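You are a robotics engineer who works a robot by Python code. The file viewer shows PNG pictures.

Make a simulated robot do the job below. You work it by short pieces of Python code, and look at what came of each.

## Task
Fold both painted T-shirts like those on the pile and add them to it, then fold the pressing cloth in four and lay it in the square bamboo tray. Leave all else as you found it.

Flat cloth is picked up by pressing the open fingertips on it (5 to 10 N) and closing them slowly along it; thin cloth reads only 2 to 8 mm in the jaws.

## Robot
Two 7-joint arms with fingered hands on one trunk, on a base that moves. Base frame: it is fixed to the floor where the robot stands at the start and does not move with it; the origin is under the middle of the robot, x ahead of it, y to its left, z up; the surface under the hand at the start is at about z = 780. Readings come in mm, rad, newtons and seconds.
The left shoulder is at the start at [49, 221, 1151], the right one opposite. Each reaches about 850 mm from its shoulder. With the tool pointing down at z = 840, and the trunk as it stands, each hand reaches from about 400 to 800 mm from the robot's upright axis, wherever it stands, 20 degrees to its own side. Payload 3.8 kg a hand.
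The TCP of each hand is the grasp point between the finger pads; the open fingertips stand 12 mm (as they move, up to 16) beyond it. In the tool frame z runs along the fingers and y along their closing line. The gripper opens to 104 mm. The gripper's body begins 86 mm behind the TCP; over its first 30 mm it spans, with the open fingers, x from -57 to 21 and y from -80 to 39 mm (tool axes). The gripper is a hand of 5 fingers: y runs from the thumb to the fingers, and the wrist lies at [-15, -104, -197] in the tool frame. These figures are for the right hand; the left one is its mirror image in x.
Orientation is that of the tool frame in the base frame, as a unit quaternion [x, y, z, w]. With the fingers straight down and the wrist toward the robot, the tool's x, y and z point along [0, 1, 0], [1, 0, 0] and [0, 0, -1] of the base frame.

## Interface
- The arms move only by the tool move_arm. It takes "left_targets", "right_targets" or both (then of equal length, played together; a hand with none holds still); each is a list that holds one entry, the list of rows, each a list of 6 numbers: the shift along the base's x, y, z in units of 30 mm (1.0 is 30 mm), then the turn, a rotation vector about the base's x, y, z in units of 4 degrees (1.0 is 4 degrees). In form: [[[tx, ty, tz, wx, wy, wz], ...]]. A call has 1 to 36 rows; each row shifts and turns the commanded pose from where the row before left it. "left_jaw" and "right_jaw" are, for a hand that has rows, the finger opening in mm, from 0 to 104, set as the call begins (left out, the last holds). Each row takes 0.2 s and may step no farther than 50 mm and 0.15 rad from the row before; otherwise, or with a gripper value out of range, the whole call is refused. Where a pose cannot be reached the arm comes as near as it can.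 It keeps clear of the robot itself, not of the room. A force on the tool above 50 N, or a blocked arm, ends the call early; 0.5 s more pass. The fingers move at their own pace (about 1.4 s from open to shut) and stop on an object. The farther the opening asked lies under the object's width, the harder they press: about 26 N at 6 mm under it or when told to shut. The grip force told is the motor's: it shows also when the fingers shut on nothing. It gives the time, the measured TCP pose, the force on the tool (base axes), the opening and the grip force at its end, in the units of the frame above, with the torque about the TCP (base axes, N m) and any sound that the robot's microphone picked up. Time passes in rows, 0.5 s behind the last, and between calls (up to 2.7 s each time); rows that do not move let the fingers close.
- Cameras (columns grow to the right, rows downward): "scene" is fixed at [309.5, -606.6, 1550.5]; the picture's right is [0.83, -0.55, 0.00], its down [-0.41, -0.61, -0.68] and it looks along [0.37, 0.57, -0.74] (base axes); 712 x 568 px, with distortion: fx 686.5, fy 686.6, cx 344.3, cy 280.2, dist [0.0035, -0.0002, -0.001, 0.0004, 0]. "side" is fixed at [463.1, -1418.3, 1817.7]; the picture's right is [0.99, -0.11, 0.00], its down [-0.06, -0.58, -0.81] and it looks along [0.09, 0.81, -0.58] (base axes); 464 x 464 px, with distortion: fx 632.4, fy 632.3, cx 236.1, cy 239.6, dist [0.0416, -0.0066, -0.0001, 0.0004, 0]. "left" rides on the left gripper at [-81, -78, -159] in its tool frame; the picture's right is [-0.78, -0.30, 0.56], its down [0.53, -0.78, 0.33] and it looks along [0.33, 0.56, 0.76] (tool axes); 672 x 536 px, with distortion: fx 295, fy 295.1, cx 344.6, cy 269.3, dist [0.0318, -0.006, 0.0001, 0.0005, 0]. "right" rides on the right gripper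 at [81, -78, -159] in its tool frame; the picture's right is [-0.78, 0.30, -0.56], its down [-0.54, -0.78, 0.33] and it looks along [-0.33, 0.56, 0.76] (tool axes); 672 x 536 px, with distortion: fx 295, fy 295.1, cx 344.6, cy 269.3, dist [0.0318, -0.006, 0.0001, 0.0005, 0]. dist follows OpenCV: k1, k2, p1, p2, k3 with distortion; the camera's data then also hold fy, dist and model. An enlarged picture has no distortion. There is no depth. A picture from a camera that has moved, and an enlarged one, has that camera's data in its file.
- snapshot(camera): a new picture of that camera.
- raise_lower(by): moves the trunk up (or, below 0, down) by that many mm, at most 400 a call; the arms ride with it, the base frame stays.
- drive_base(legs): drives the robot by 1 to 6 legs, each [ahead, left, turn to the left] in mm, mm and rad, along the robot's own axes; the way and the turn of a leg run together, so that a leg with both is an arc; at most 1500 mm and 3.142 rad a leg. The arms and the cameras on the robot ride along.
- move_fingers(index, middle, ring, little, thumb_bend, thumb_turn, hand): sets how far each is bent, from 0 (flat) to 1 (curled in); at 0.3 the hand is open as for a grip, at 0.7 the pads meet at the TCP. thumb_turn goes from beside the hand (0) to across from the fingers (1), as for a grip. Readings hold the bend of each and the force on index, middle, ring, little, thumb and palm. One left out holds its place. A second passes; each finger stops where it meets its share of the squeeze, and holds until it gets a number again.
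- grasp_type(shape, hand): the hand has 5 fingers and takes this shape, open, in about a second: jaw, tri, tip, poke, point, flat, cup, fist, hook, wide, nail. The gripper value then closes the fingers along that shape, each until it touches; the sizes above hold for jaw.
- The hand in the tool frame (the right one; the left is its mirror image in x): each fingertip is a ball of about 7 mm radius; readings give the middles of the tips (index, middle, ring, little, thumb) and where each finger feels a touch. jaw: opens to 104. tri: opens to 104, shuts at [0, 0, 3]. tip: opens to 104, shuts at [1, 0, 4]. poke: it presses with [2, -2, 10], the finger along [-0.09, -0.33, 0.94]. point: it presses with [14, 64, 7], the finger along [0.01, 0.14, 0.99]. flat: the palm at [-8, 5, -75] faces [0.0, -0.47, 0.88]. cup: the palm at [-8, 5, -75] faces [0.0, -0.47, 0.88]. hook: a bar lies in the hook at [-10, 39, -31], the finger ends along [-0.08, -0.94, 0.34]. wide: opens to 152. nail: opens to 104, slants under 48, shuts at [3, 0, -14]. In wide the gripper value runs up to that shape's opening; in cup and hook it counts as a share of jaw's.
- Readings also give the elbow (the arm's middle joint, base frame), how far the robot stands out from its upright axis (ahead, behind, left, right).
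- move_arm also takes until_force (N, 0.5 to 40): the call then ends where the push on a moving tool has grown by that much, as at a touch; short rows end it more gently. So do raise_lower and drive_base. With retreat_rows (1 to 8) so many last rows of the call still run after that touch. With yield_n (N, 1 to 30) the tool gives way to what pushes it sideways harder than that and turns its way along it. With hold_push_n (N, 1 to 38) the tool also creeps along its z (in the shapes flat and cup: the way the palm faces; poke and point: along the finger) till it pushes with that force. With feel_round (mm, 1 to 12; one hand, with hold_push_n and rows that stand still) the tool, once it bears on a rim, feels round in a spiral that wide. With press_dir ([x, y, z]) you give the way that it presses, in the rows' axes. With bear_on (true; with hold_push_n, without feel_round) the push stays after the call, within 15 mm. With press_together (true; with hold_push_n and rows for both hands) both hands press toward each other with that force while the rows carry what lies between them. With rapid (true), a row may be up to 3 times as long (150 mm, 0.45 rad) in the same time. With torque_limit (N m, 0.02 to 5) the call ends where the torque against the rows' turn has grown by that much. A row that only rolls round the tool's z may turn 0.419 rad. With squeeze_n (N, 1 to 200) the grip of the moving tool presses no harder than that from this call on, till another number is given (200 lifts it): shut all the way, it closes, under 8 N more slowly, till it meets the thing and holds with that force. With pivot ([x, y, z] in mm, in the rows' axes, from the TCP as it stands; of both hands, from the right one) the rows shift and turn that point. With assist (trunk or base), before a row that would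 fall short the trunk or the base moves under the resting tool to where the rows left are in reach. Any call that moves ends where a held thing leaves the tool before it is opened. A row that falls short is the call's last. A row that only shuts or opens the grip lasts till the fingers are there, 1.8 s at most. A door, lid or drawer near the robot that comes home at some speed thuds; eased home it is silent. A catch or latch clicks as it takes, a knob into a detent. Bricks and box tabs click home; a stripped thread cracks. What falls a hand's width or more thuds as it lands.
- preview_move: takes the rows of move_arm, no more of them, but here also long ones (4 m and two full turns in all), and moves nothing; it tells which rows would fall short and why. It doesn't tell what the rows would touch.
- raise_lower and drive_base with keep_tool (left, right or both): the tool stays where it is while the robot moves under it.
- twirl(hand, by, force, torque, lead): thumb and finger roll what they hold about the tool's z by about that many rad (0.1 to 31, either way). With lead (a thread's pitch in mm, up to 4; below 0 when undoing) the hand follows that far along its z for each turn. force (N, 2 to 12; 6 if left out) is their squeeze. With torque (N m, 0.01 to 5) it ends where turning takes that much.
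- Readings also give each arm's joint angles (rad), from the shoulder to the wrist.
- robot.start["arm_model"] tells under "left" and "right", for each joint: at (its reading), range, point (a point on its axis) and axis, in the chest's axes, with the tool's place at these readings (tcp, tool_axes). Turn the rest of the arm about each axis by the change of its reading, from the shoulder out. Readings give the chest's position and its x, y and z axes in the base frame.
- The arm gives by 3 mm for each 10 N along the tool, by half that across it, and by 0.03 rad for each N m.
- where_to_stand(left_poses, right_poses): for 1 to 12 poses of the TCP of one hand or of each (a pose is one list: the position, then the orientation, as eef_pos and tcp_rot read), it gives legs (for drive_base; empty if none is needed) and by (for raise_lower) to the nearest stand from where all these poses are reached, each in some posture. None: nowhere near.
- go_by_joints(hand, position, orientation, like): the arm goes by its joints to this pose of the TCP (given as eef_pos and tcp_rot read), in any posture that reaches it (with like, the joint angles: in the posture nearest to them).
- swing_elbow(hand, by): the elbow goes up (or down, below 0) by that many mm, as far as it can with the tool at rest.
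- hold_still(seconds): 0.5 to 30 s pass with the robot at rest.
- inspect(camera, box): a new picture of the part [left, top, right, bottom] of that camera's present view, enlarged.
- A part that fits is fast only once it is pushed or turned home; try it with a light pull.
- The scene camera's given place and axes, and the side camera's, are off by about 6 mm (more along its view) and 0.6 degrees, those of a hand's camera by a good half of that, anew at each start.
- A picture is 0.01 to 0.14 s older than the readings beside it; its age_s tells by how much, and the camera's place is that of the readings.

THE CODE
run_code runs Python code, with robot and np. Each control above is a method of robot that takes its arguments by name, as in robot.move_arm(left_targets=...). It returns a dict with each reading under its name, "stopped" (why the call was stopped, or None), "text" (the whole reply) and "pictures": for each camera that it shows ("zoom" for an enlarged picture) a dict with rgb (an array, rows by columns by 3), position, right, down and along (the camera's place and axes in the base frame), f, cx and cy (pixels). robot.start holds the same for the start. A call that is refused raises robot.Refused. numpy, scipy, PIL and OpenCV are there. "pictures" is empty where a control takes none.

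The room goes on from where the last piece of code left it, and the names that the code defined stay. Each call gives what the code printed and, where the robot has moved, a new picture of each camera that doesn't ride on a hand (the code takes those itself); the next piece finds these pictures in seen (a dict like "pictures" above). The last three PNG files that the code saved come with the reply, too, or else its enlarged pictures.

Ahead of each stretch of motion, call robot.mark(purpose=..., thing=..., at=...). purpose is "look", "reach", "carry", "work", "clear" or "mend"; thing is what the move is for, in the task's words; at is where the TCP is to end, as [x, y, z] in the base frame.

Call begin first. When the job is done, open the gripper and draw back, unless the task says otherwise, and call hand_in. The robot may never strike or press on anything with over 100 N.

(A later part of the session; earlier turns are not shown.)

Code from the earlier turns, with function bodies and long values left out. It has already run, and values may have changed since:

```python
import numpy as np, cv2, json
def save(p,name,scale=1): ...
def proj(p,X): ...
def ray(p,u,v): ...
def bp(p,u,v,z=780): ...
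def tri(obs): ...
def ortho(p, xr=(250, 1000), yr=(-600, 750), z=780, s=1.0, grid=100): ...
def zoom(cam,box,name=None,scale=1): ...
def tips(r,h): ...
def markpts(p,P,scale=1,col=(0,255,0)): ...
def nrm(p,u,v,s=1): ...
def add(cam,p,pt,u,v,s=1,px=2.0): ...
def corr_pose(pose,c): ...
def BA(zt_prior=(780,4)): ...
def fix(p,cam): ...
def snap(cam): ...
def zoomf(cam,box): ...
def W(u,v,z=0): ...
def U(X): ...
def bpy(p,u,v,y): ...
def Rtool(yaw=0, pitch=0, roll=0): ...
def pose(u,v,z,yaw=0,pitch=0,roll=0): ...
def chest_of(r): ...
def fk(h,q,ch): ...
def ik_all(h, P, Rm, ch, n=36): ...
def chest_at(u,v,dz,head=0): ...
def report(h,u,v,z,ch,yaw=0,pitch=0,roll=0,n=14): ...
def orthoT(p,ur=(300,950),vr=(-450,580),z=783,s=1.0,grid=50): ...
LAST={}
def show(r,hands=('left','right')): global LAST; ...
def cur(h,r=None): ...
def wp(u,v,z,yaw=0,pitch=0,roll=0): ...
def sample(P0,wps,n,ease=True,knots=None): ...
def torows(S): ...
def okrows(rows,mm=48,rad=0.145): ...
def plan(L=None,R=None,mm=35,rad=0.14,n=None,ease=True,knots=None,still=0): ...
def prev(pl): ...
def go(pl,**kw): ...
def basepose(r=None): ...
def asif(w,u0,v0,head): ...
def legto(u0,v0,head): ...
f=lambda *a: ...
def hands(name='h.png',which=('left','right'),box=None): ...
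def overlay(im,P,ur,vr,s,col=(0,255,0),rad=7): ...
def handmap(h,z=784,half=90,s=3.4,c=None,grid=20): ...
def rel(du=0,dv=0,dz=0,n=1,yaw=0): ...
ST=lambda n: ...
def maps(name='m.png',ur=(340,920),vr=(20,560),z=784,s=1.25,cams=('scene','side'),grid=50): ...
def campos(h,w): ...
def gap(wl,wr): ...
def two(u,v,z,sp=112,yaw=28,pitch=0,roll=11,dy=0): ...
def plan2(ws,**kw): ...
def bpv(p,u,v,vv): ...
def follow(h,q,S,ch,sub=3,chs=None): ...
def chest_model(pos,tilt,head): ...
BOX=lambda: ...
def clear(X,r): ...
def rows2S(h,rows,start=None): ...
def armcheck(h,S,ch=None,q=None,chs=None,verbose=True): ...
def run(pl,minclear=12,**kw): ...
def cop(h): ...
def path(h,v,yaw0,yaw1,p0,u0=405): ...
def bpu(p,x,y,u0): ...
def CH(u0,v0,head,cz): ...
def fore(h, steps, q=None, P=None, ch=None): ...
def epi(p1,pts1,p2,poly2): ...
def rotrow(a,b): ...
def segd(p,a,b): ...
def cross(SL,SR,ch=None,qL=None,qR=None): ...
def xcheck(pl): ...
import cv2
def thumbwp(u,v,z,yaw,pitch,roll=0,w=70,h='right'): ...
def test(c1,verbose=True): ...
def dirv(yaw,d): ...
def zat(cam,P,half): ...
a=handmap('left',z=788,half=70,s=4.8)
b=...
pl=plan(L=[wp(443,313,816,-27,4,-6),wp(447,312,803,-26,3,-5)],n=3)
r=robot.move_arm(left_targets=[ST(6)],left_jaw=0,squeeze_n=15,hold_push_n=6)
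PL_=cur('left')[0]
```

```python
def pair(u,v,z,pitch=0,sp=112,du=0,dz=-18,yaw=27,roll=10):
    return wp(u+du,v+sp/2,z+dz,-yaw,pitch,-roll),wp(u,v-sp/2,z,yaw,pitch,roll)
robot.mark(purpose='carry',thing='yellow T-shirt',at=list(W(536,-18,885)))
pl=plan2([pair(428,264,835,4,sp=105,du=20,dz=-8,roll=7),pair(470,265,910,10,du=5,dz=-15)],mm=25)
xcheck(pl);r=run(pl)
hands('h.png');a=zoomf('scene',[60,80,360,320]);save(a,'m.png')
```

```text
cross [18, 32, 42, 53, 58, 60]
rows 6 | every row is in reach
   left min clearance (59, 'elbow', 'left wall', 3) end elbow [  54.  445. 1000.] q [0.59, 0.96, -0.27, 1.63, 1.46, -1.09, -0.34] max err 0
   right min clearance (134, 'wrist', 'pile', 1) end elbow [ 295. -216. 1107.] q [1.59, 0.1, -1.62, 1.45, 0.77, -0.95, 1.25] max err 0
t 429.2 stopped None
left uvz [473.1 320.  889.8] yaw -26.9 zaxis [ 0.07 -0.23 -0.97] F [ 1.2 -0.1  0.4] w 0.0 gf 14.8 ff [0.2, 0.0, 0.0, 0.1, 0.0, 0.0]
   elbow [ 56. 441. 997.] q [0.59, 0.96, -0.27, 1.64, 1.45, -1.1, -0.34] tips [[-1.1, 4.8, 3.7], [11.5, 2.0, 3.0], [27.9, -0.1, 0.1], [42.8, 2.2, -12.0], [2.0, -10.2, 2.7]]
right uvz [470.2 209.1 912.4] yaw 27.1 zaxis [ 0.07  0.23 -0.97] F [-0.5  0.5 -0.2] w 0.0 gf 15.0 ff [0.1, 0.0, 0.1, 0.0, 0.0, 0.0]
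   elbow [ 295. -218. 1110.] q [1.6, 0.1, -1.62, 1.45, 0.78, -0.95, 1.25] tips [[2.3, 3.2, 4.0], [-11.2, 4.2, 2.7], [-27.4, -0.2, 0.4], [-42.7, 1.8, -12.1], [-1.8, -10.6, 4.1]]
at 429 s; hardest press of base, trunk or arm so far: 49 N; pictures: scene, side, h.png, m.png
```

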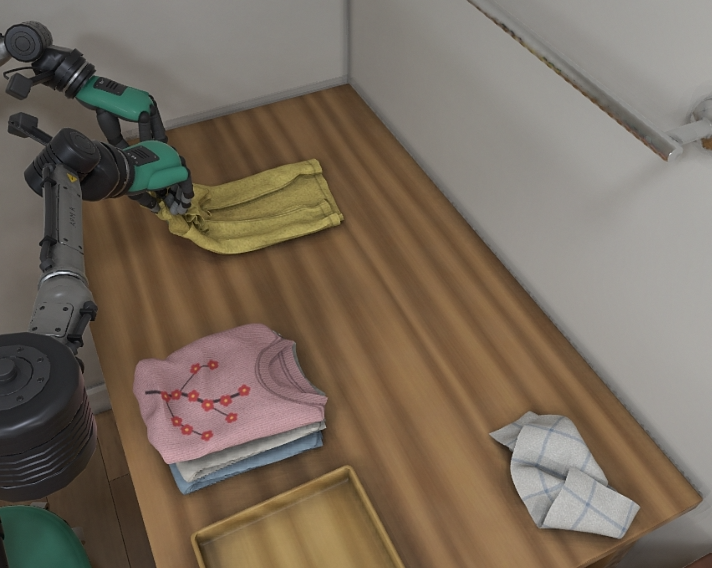

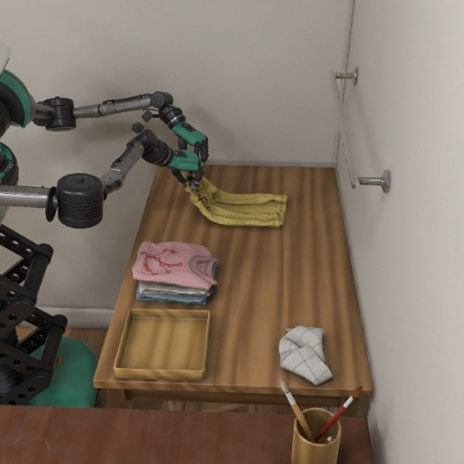

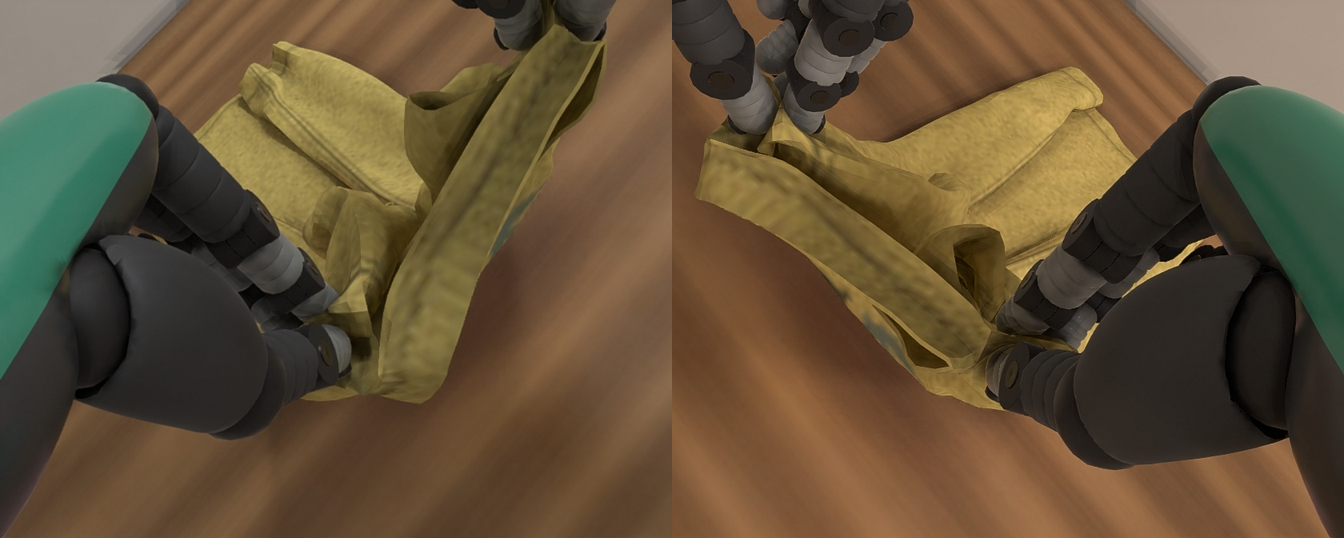

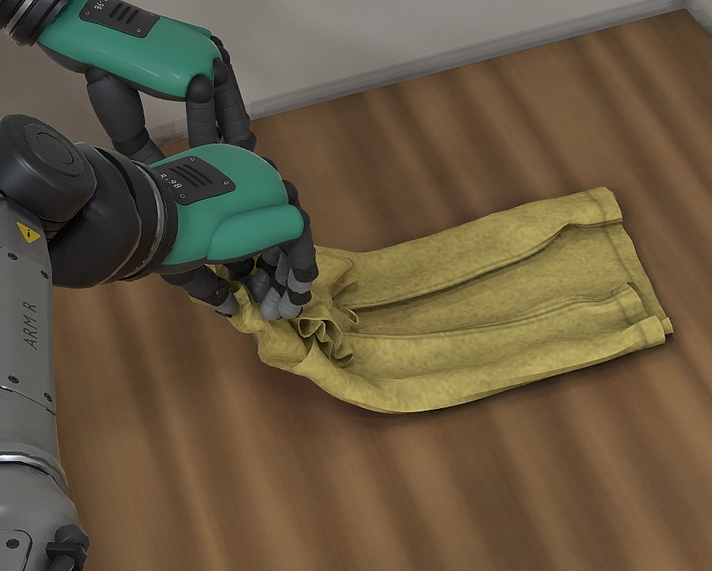

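```python
pl=plan2([pair(540,260,1040,20),pair(585,215,1160,26),pair(590,90,1215,28),pair(570,-74,1215,24)],mm=33)
xcheck(pl);r=run(pl)
a=zoomf('scene',[150,60,450,460]);b=zoomf('side',[110,70,290,310])
save(np.hstack([cv2.resize(a['rgb'],(600,800)),cv2.resize(b['rgb'],(600,800))]),'m.png')
save(np.hstack([snap('left')['rgb'],snap('right')['rgb']]),'h.png')
```

```text
cross [61, 62, 63, 64, 65, 66, 66, 66, 67, 67, 67, 67, 67, 68, 68, 68, 67, 67, 67, 67, 67, 67, 66, 66, 66, 66]
rows 26 | every row is in reach
   left min clearance (63, 'elbow', 'left wall', 1) end elbow [ 255.  275. 1116.] q [1.54, 0.24, -0.72, 1.41, 0.96, -1.26, 0.36] max err 0
   right min clearance (195, 'wrist', 'pile', 1) end elbow [ 217. -436. 1186.] q [1.88, 0.91, -1.19, 1.58, 1.52, -1.01, 0.35] max err 0
t 435.4 stopped None
left uvz [ 570.1  -18.4 1198.4] yaw -26.9 zaxis [ 0.28 -0.34 -0.9 ] F [-0.1 -0.6 -0.5] w 0.0 gf 14.6 ff [0.0, 0.1, 0.1, 0.0, 0.0, 0.0]
   elbow [ 255.  274. 1118.] q [1.54, 0.24, -0.71, 1.4, 0.96, -1.26, 0.35] tips [[-1.1, 4.8, 3.7], [12.0, 2.3, 4.3], [27.9, -0.1, 0.1], [42.8, 2.2, -12.0], [2.0, -10.2, 2.7]]
right uvz [ 570.7 -128.5 1212.4] yaw 27.4 zaxis [ 0.27  0.34 -0.9 ] F [-0.3  0.5 -0.9] w 0.0 gf 15.3 ff [0.0, 0.0, 0.0, 0.0, 0.0, 0.0]
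   elbow [ 219. -436. 1187.] q [1.87, 0.91, -1.19, 1.58, 1.52, -1.0, 0.34] tips [[2.3, 3.2, 4.0], [-11.2, 4.2, 2.7], [-27.4, -0.2, 0.4], [-42.7, 1.8, -12.1], [-1.8, -10.6, 4.1]]
at 437 s; hardest press of base, trunk or arm so far: 49 N; pictures: scene, side, m.png, h.png
```

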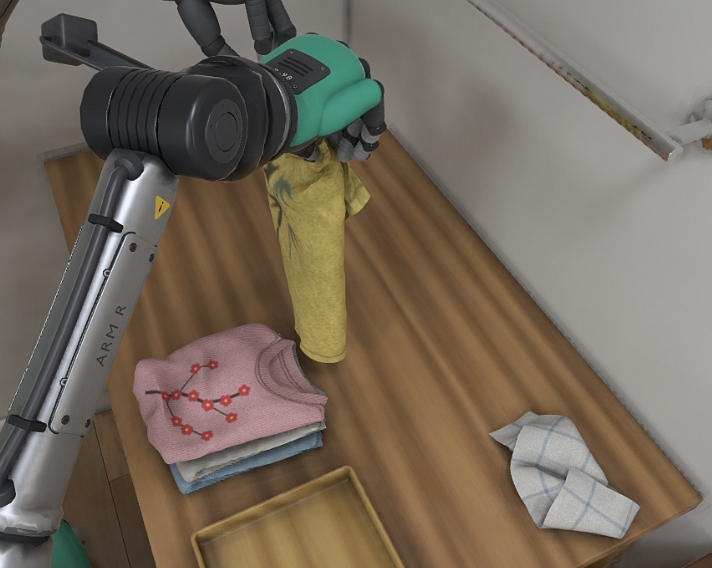

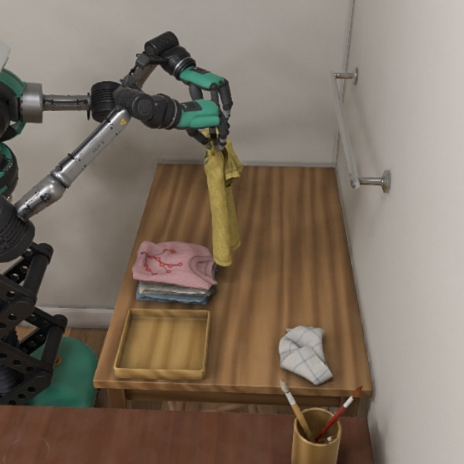

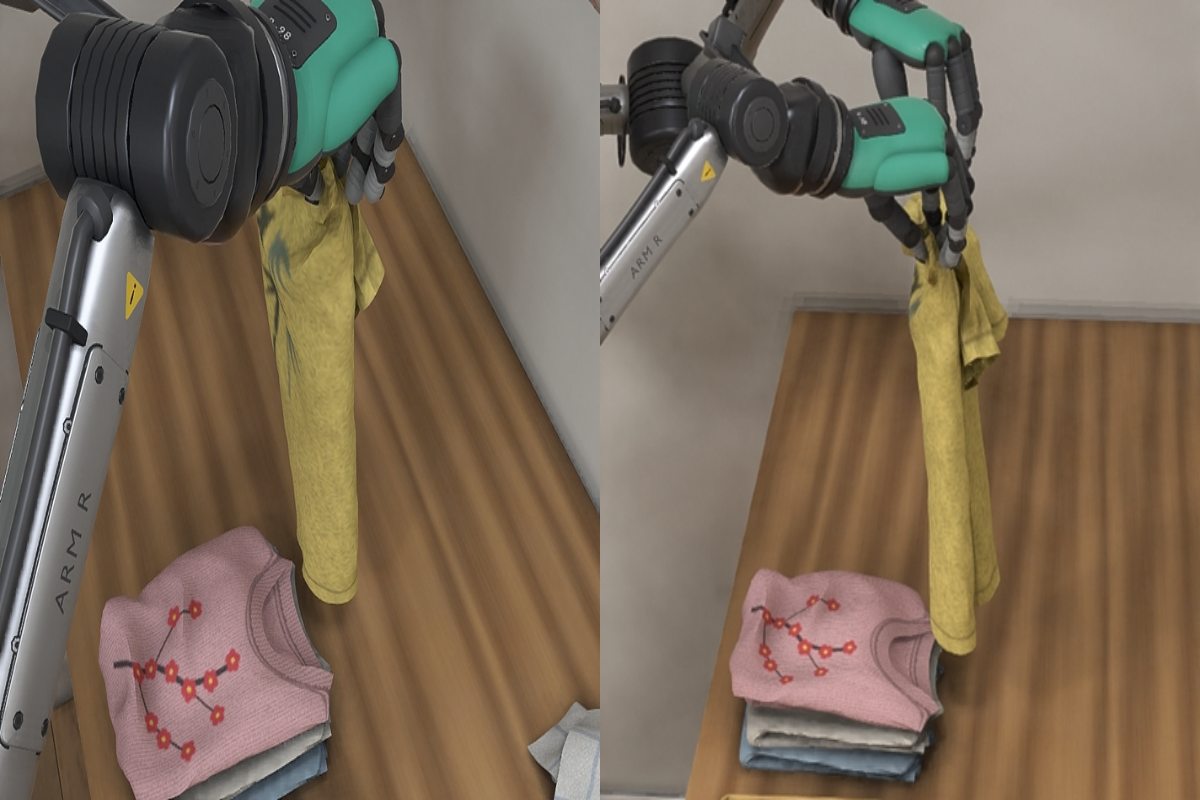

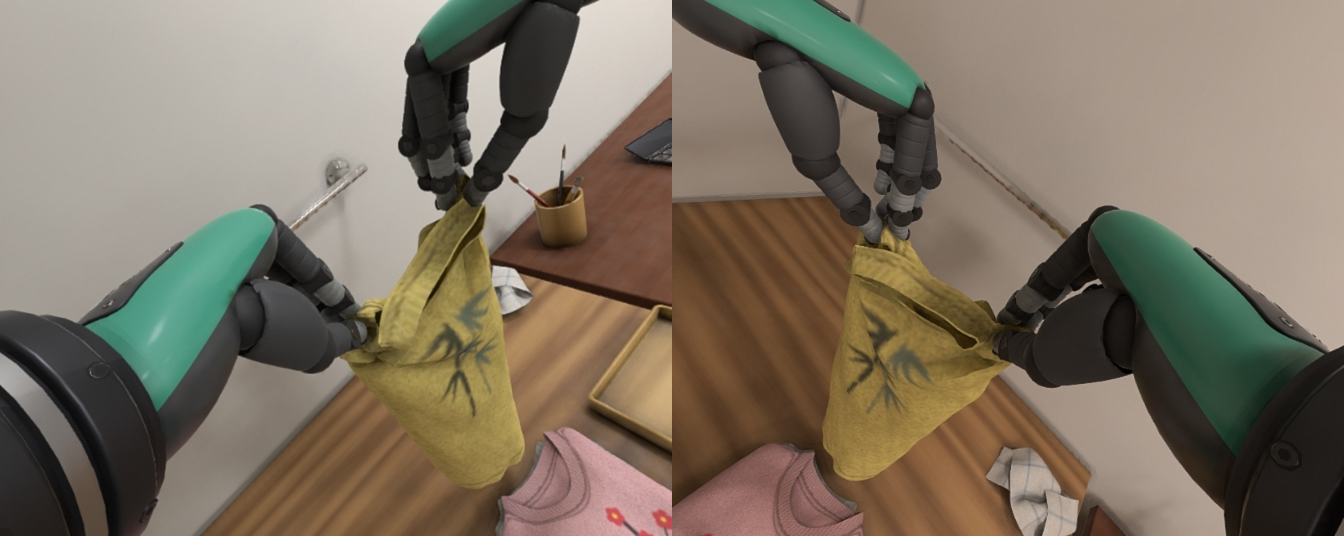

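```python
zs=zoomf('scene',[270,300,370,390]);zd=zoomf('side',[195,220,255,280]);zl=zoomf('left',[410,400,550,520]);zr=zoomf('right',[120,400,260,520])
def rs(p,n=500):
    im=p['rgb'];H,Wd=im.shape[:2];print(H,Wd);return im
ims=[rs(p) for p in(zs,zd,zl,zr)]
Hm=max(i.shape[0] for i in ims);Wm=max(i.shape[1] for i in ims)
def pad(i): o=np.zeros((Hm,Wm,3),np.uint8);o[:i.shape[0],:i.shape[1]]=i;return o
# overlay reference points: z=870 plane, u=570/600, v=-154..6
out=[]
for p in(zs,zd,zl,zr):
    im=p['rgb'].copy()
    for u_,col in((560,(255,0,0)),(590,(0,0,255))):
        for v_ in(-154,-114,-74,-34,6):
            x,y=proj(p,np.array([W(u_,v_,870)]))[0];cv2.circle(im,(int(x),int(y)),4,col,-1);cv2.putText(im,str(v_),(int(x)+5,int(y)),0,0.45,col,1)
    out.append(pad(im))
save(np.vstack([np.hstack(out[:2]),np.hstack(out[2:])]),'m.png');print(Hm,Wm)
```

```text
571 712
464 464
538 672
538 672
571 712
at 437 s; hardest press of base, trunk or arm so far: 49 N; pictures: m.png
```

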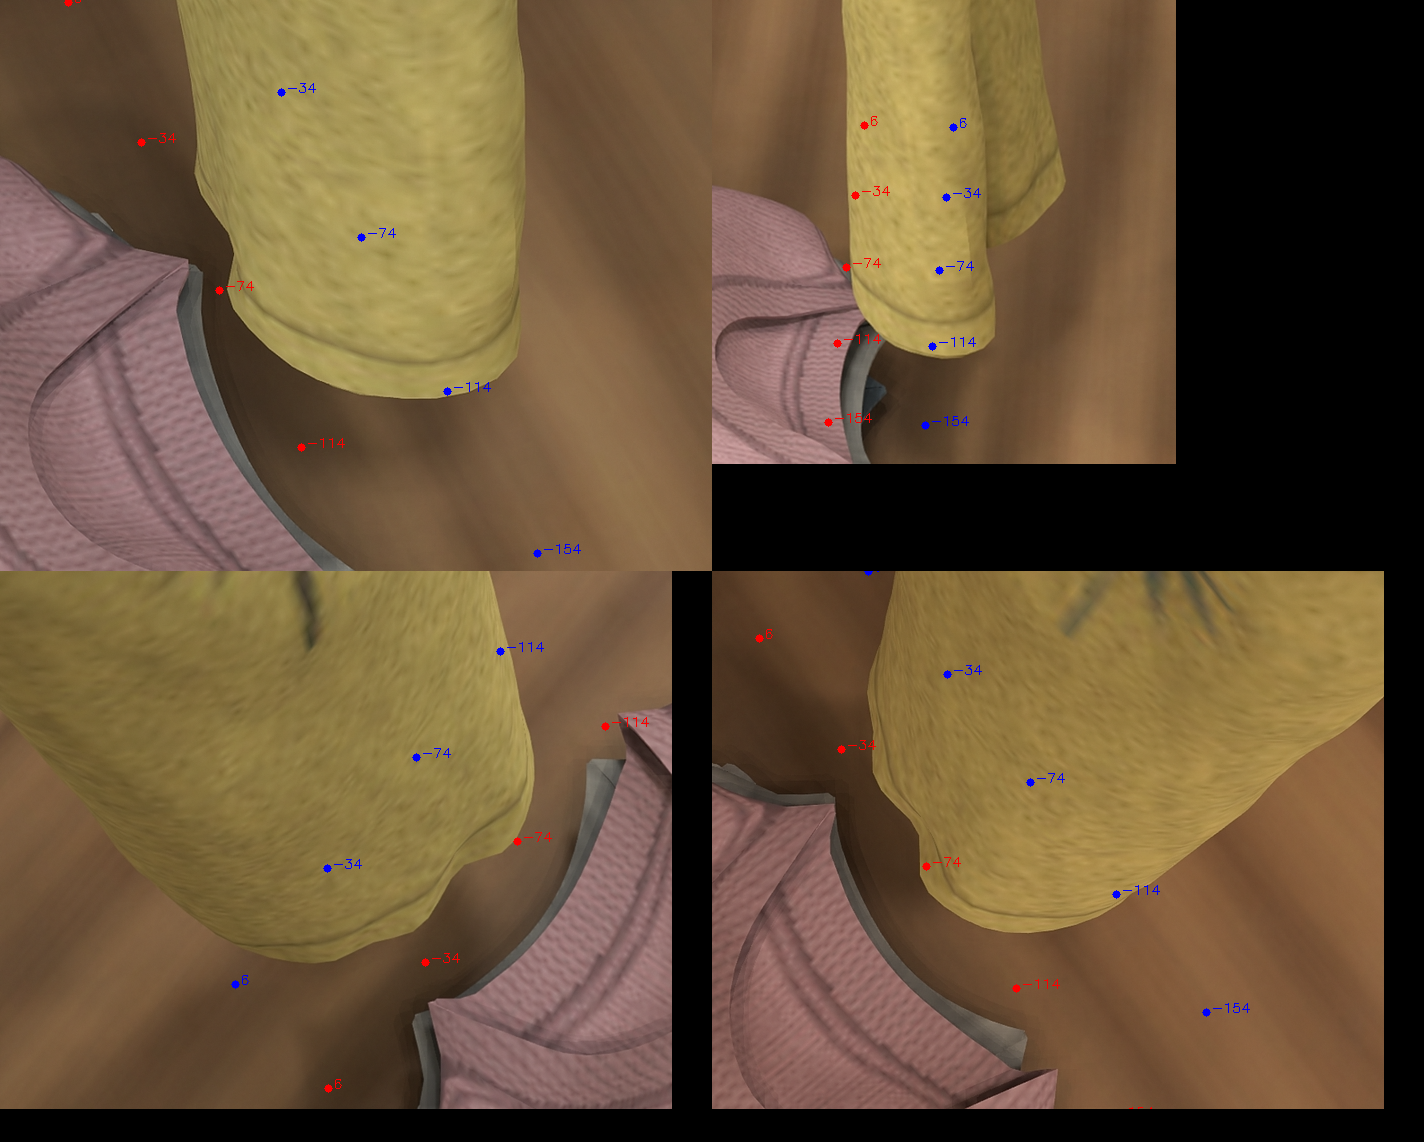

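```python
O={'s':(zs,[(232,308),(280,358),(360,394),(420,399),(470,390),(497,380),(517,358),(196,175),(201,195),(228,235)]),
'd':(zd,[(141,305),(160,332),(200,352),(235,358),(270,350),(283,335),(278,247),(310,230),(345,200),(353,182)]),
'l':(zl,[(235,372),(275,388),(320,391),(375,371),(415,360),(432,345),(455,305),(470,293),(503,281),(522,255),(533,215)]),
'r':(zr,[(161,200),(170,215),(195,245),(208,265),(208,300),(225,332),(265,355),(315,362),(360,353),(400,335)])}
cols={'s':(255,0,0),'d':(0,160,0),'l':(0,0,255),'r':(200,0,200)};ims=[]
for z_ in(855,865,875,885,895):
    im=np.full((600,300,3),255,np.uint8)
    for g in range(540,650,20): cv2.line(im,((g-540)*3,0),((g-540)*3,599),(220,220,220));cv2.putText(im,str(g),((g-540)*3,595),0,0.35,(0,0,0))
    for g in range(-160,41,20): cv2.line(im,(0,(40-g)*3),(299,(40-g)*3),(220,220,220));cv2.putText(im,str(g),(0,(40-g)*3),0,0.35,(0,0,0))
    for k,(p,ps) in O.items():
        for x,y in ps:
            X=U(bp(p,x,y,z_));cv2.circle(im,(int((X[0]-540)*3),int((40-X[1])*3)),3,cols[k],-1)
    cv2.putText(im,'z%d'%z_,(200,20),0,0.6,(0,0,0));ims.append(im)
save(np.hstack(ims),'m.png')
```

```text
at 437 s; hardest press of base, trunk or arm so far: 49 N; pictures: m.png
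```

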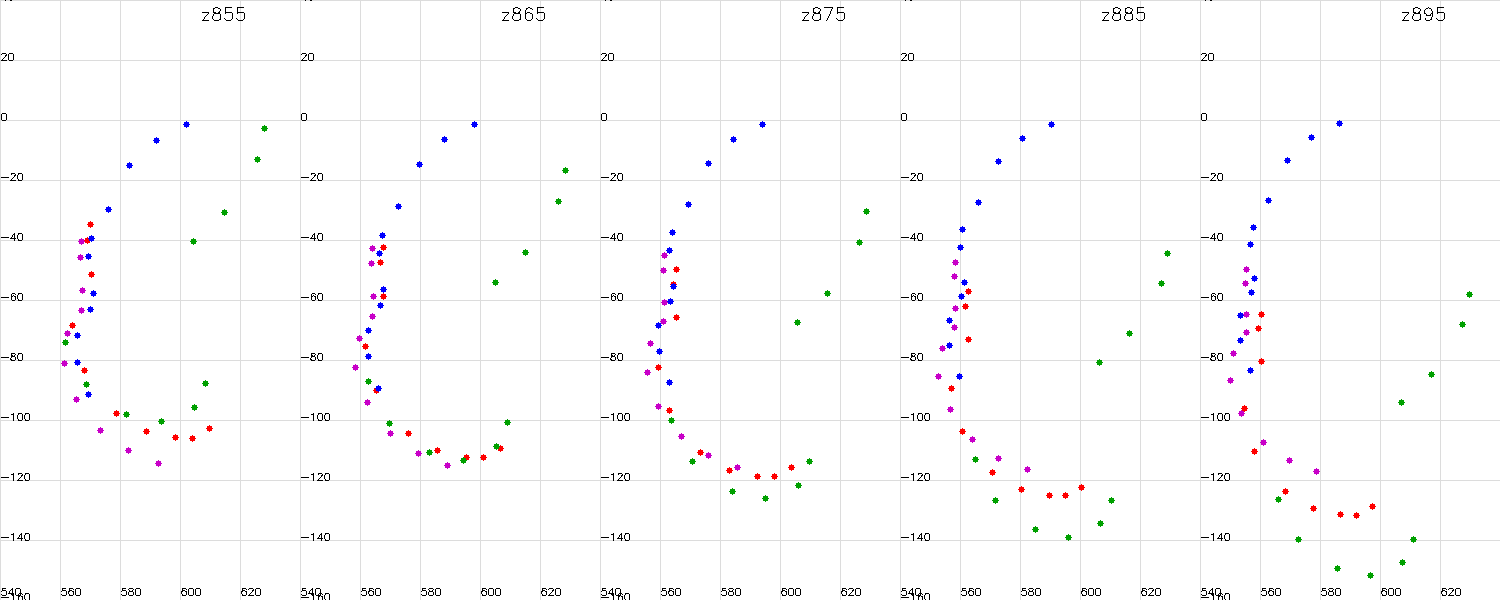

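```python
pl=plan2([pair(568,-87,1201,24),pair(535,-88,1187,22),pair(490,-88,1165,19)],n=8)
r=run(pl)
def pilepics(name='m.png'):
    a=zoomf('scene',[110,270,380,500]);b=zoomf('side',[120,200,260,320]);c=zoomf('left',[380,330,672,536]);d=zoomf('right',[0,330,292,536])
    f=lambda p:cv2.resize(p['rgb'],(640,520))
    save(np.vstack([np.hstack([f(a),f(b)]),np.hstack([f(c),f(d)])]),name)
pilepics()
```

```text
rows 8 | every row is in reach
   left min clearance (209, 'elbow', 'left wall', 8) end elbow [ 241.  298. 1078.] q [1.4, 0.33, -0.75, 1.76, 0.92, -1.4, 0.57] max err 0
   right min clearance (314, 'elbow', 'desk', 7) end elbow [ 168. -481. 1172.] q [1.83, 1.14, -1.2, 1.93, 1.52, -1.04, 0.5] max err 0
t 439.3 stopped None
left uvz [ 491.   -32.2 1147.1] yaw -27.0 zaxis [ 0.21 -0.3  -0.93] F [ 0.7 -0.5 -0.4] w 0.0 gf 15.3 ff [0.0, 0.0, 0.1, 0.1, 0.0, 0.2]
   elbow [ 239.  300. 1080.] q [1.41, 0.33, -0.76, 1.76, 0.93, -1.39, 0.57] tips [[-1.1, 4.8, 3.7], [12.0, 2.3, 4.3], [27.9, -0.1, 0.1], [42.8, 2.2, -12.0], [2.0, -10.2, 2.7]]
right uvz [ 491.3 -146.1 1164.9] yaw 26.6 zaxis [ 0.21  0.29 -0.93] F [-0.2  0.2 -0.7] w 0.0 gf 15.0 ff [0.0, 0.1, 0.0, 0.0, 0.1, 0.0]
   elbow [ 167. -482. 1168.] q [1.81, 1.14, -1.17, 1.94, 1.5, -1.06, 0.51] tips [[2.3, 3.2, 4.0], [-11.2, 4.2, 2.7], [-27.4, -0.2, 0.4], [-42.7, 1.8, -12.1], [-1.8, -10.6, 4.1]]
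at 441 s; hardest press of base, trunk or arm so far: 49 N; pictures: scene, side, m.png
```

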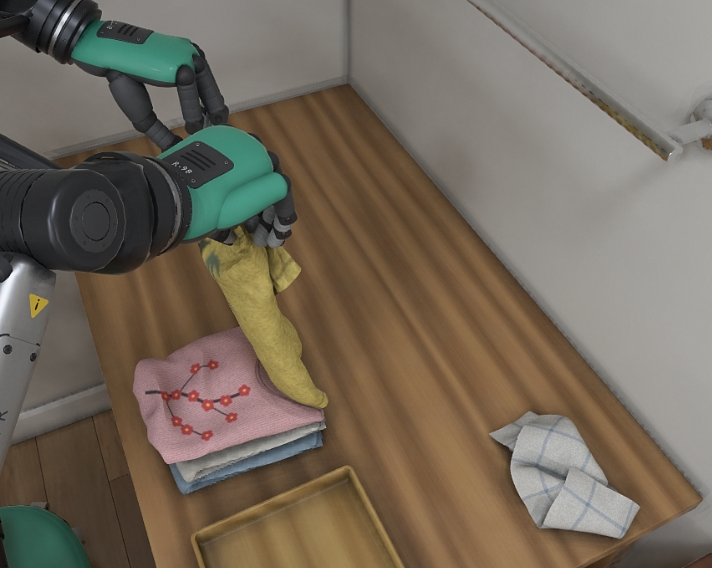

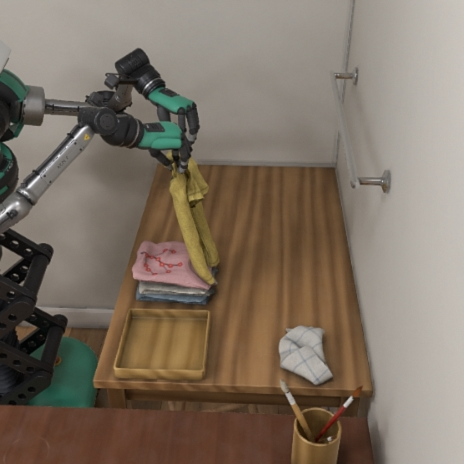

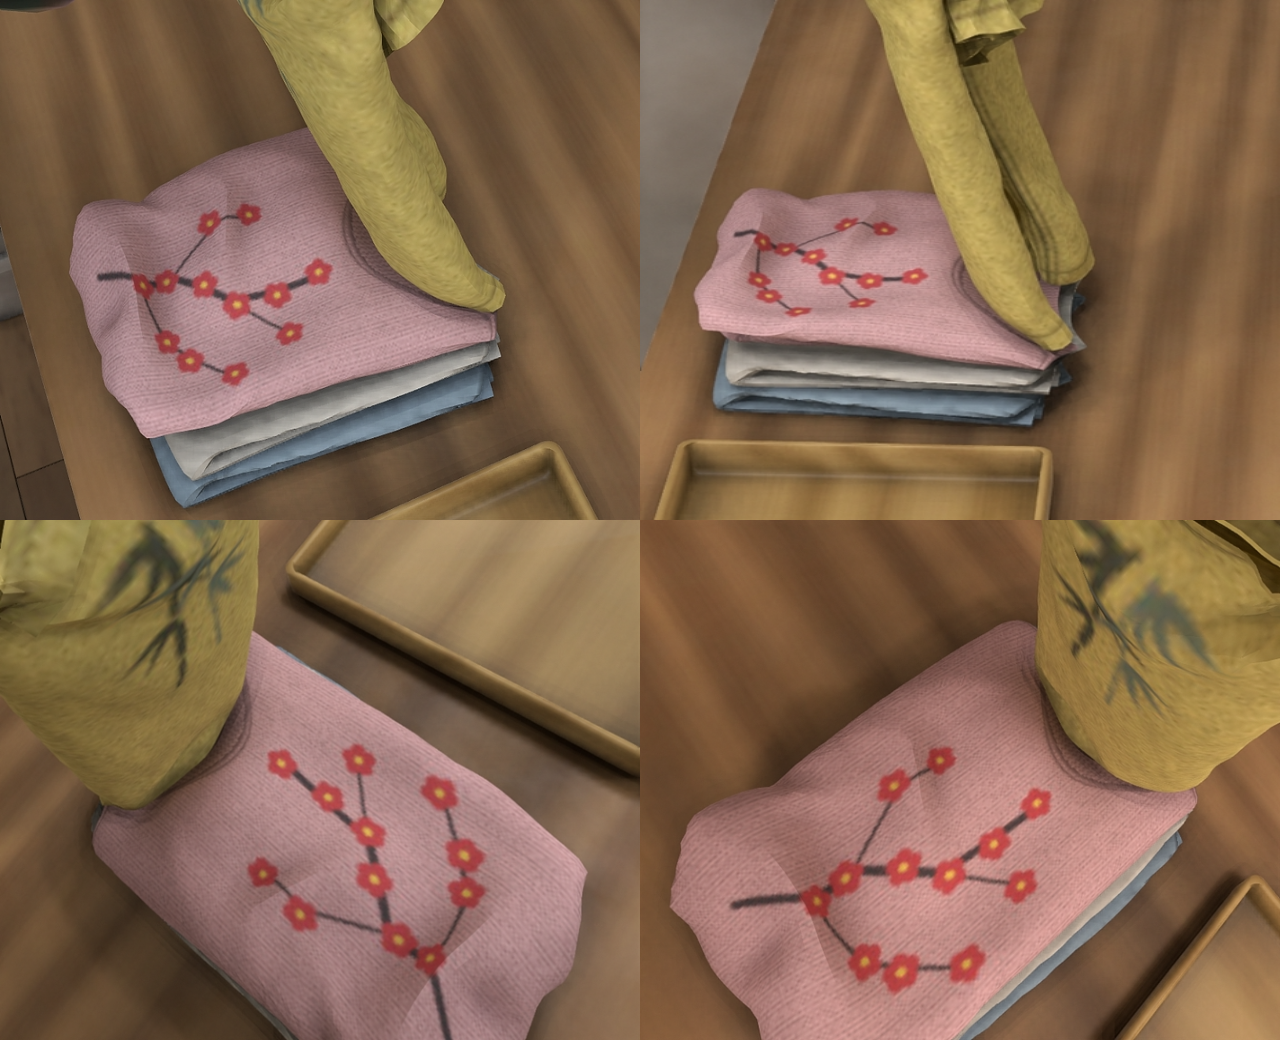

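```python
maps('m.png',ur=(340,640),vr=(-200,50),z=853,s=2.4,grid=20)
```

```text
at 441 s; hardest press of base, trunk or arm so far: 49 N; pictures: m.png
```

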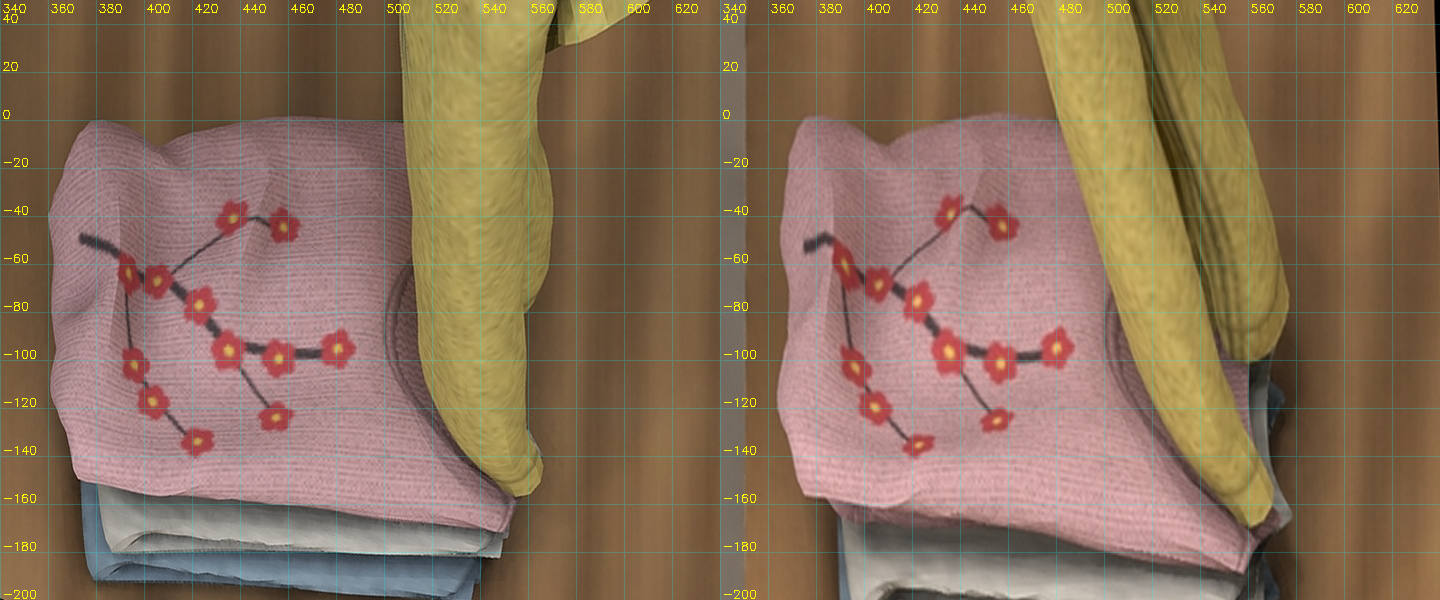

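```python
pl=plan2([pair(450,-86,1143,15),pair(400,-84,1105,10)],n=6)
r=run(pl)
pilepics('h.png');maps('m.png',ur=(340,640),vr=(-200,50),z=842,s=2.4,grid=20)
```

```text
rows 6 | every row is in reach
   left min clearance (185, 'elbow', 'left wall', 6) end elbow [ 224.  322. 1051.] q [1.3, 0.42, -0.79, 2.06, 0.96, -1.57, 0.77] max err 0
   right min clearance (303, 'elbow', 'desk', 6) end elbow [ 130. -503. 1161.] q [1.78, 1.3, -1.19, 2.24, 1.53, -1.13, 0.67] max err 0
t 442.5 stopped None
left uvz [ 399.4  -28.3 1087.1] yaw -27.0 zaxis [ 0.08 -0.23 -0.97] F [-0.1 -0.4 -1. ] w 0.0 gf 14.7 ff [0.0, 0.0, 0.0, 0.0, 0.0, 0.0]
   elbow [ 223.  318. 1050.] q [1.3, 0.41, -0.79, 2.06, 0.95, -1.57, 0.76] tips [[-1.1, 4.8, 3.7], [12.0, 2.3, 4.3], [27.9, -0.1, 0.1], [42.8, 2.2, -12.0], [2.0, -10.2, 2.7]]
right uvz [ 399.3 -137.8 1105.9] yaw 27.1 zaxis [ 0.08  0.23 -0.97] F [0.5 0.2 0.8] w 0.0 gf 14.6 ff [0.0, 0.0, 0.0, 0.1, 0.0, 0.0]
   elbow [ 131. -502. 1164.] q [1.8, 1.3, -1.2, 2.25, 1.53, -1.13, 0.67] tips [[2.3, 3.2, 4.0], [-11.2, 4.2, 2.7], [-27.4, -0.2, 0.4], [-42.7, 1.8, -12.1], [-1.8, -10.6, 4.1]]
at 443 s; hardest press of base, trunk or arm so far: 49 N; pictures: scene, side, h.png, m.png
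```

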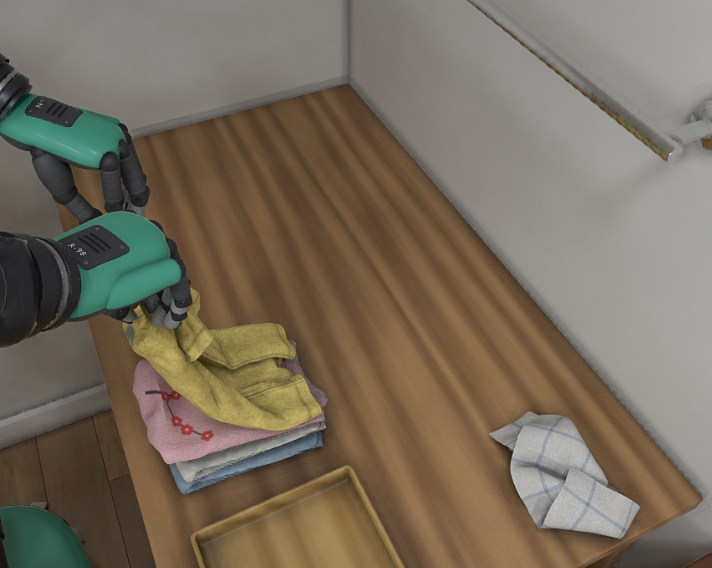

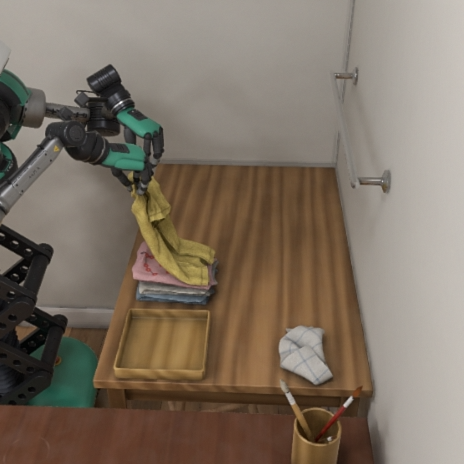

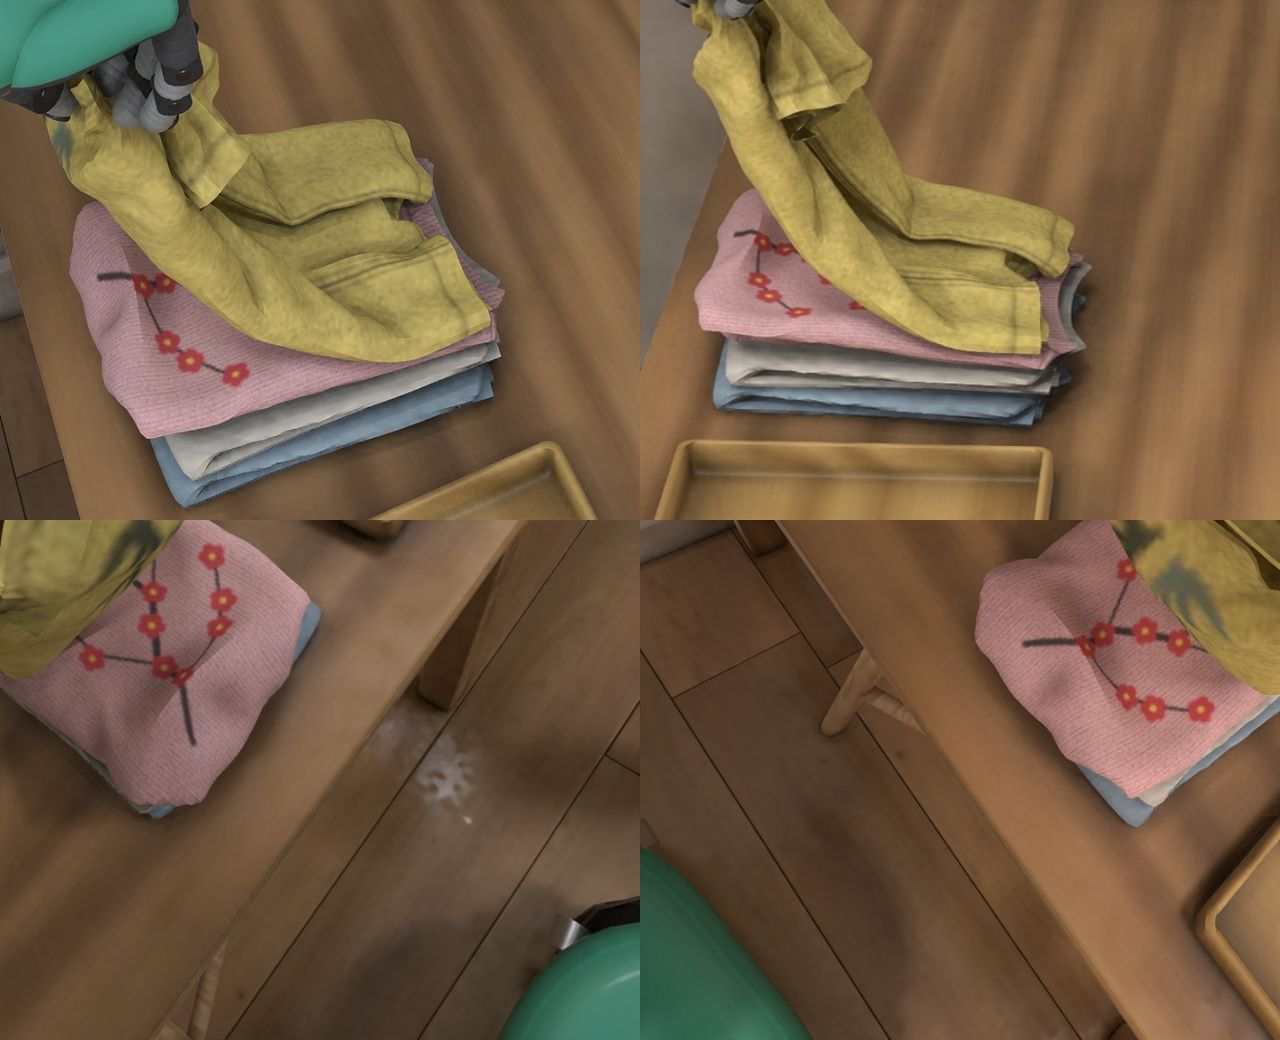

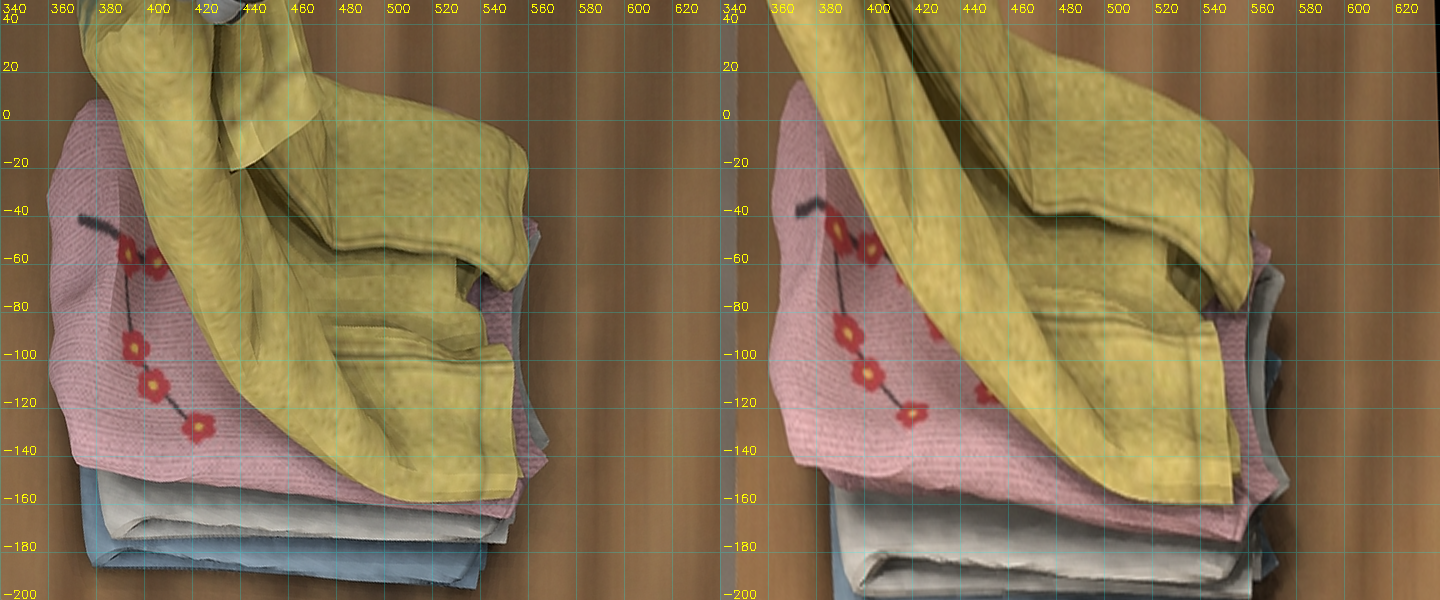

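```python
pl=plan2([pair(365,-80,1065,5),pair(338,-76,1024,0)],n=6)
r=run(pl)
pilepics('h.png');maps('m.png',ur=(300,600),vr=(-200,50),z=855,s=2.4,grid=20)
```

```text
rows 6 | every row is in reach
   left min clearance (170, 'elbow', 'left wall', 6) end elbow [ 200.  337. 1016.] q [1.15, 0.49, -0.87, 2.23, 0.95, -1.64, 0.87] max err 0
   right min clearance (293, 'elbow', 'desk', 6) end elbow [ 117. -509. 1151.] q [1.71, 1.35, -1.29, 2.43, 1.47, -1.16, 0.8] max err 0
t 444.7 stopped None
left uvz [ 338.8  -19.3 1006. ] yaw -26.9 zaxis [-0.08 -0.16 -0.98] F [-0.   0.1 -0.3] w 0.0 gf 14.7 ff [0.1, 0.0, 0.0, 0.0, 0.0, 0.0]
   elbow [ 198.  336. 1013.] q [1.14, 0.48, -0.86, 2.23, 0.95, -1.64, 0.86] tips [[-1.1, 4.8, 3.7], [12.0, 2.3, 4.3], [27.9, -0.1, 0.1], [42.8, 2.2, -12.0], [2.0, -10.2, 2.7]]
right uvz [ 337.2 -132.8 1024.1] yaw 27.0 zaxis [-0.08  0.16 -0.98] F [ 0.1 -0.1 -0.6] w 0.0 gf 14.9 ff [0.1, 0.0, 0.1, 0.0, 0.0, 0.0]
   elbow [ 113. -513. 1147.] q [1.68, 1.36, -1.26, 2.44, 1.47, -1.16, 0.8] tips [[2.3, 3.2, 4.0], [-11.2, 4.2, 2.7], [-27.4, -0.2, 0.4], [-42.7, 1.8, -12.1], [-1.8, -10.6, 4.1]]
at 445 s; hardest press of base, trunk or arm so far: 49 N; pictures: scene, side, h.png, m.png
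```

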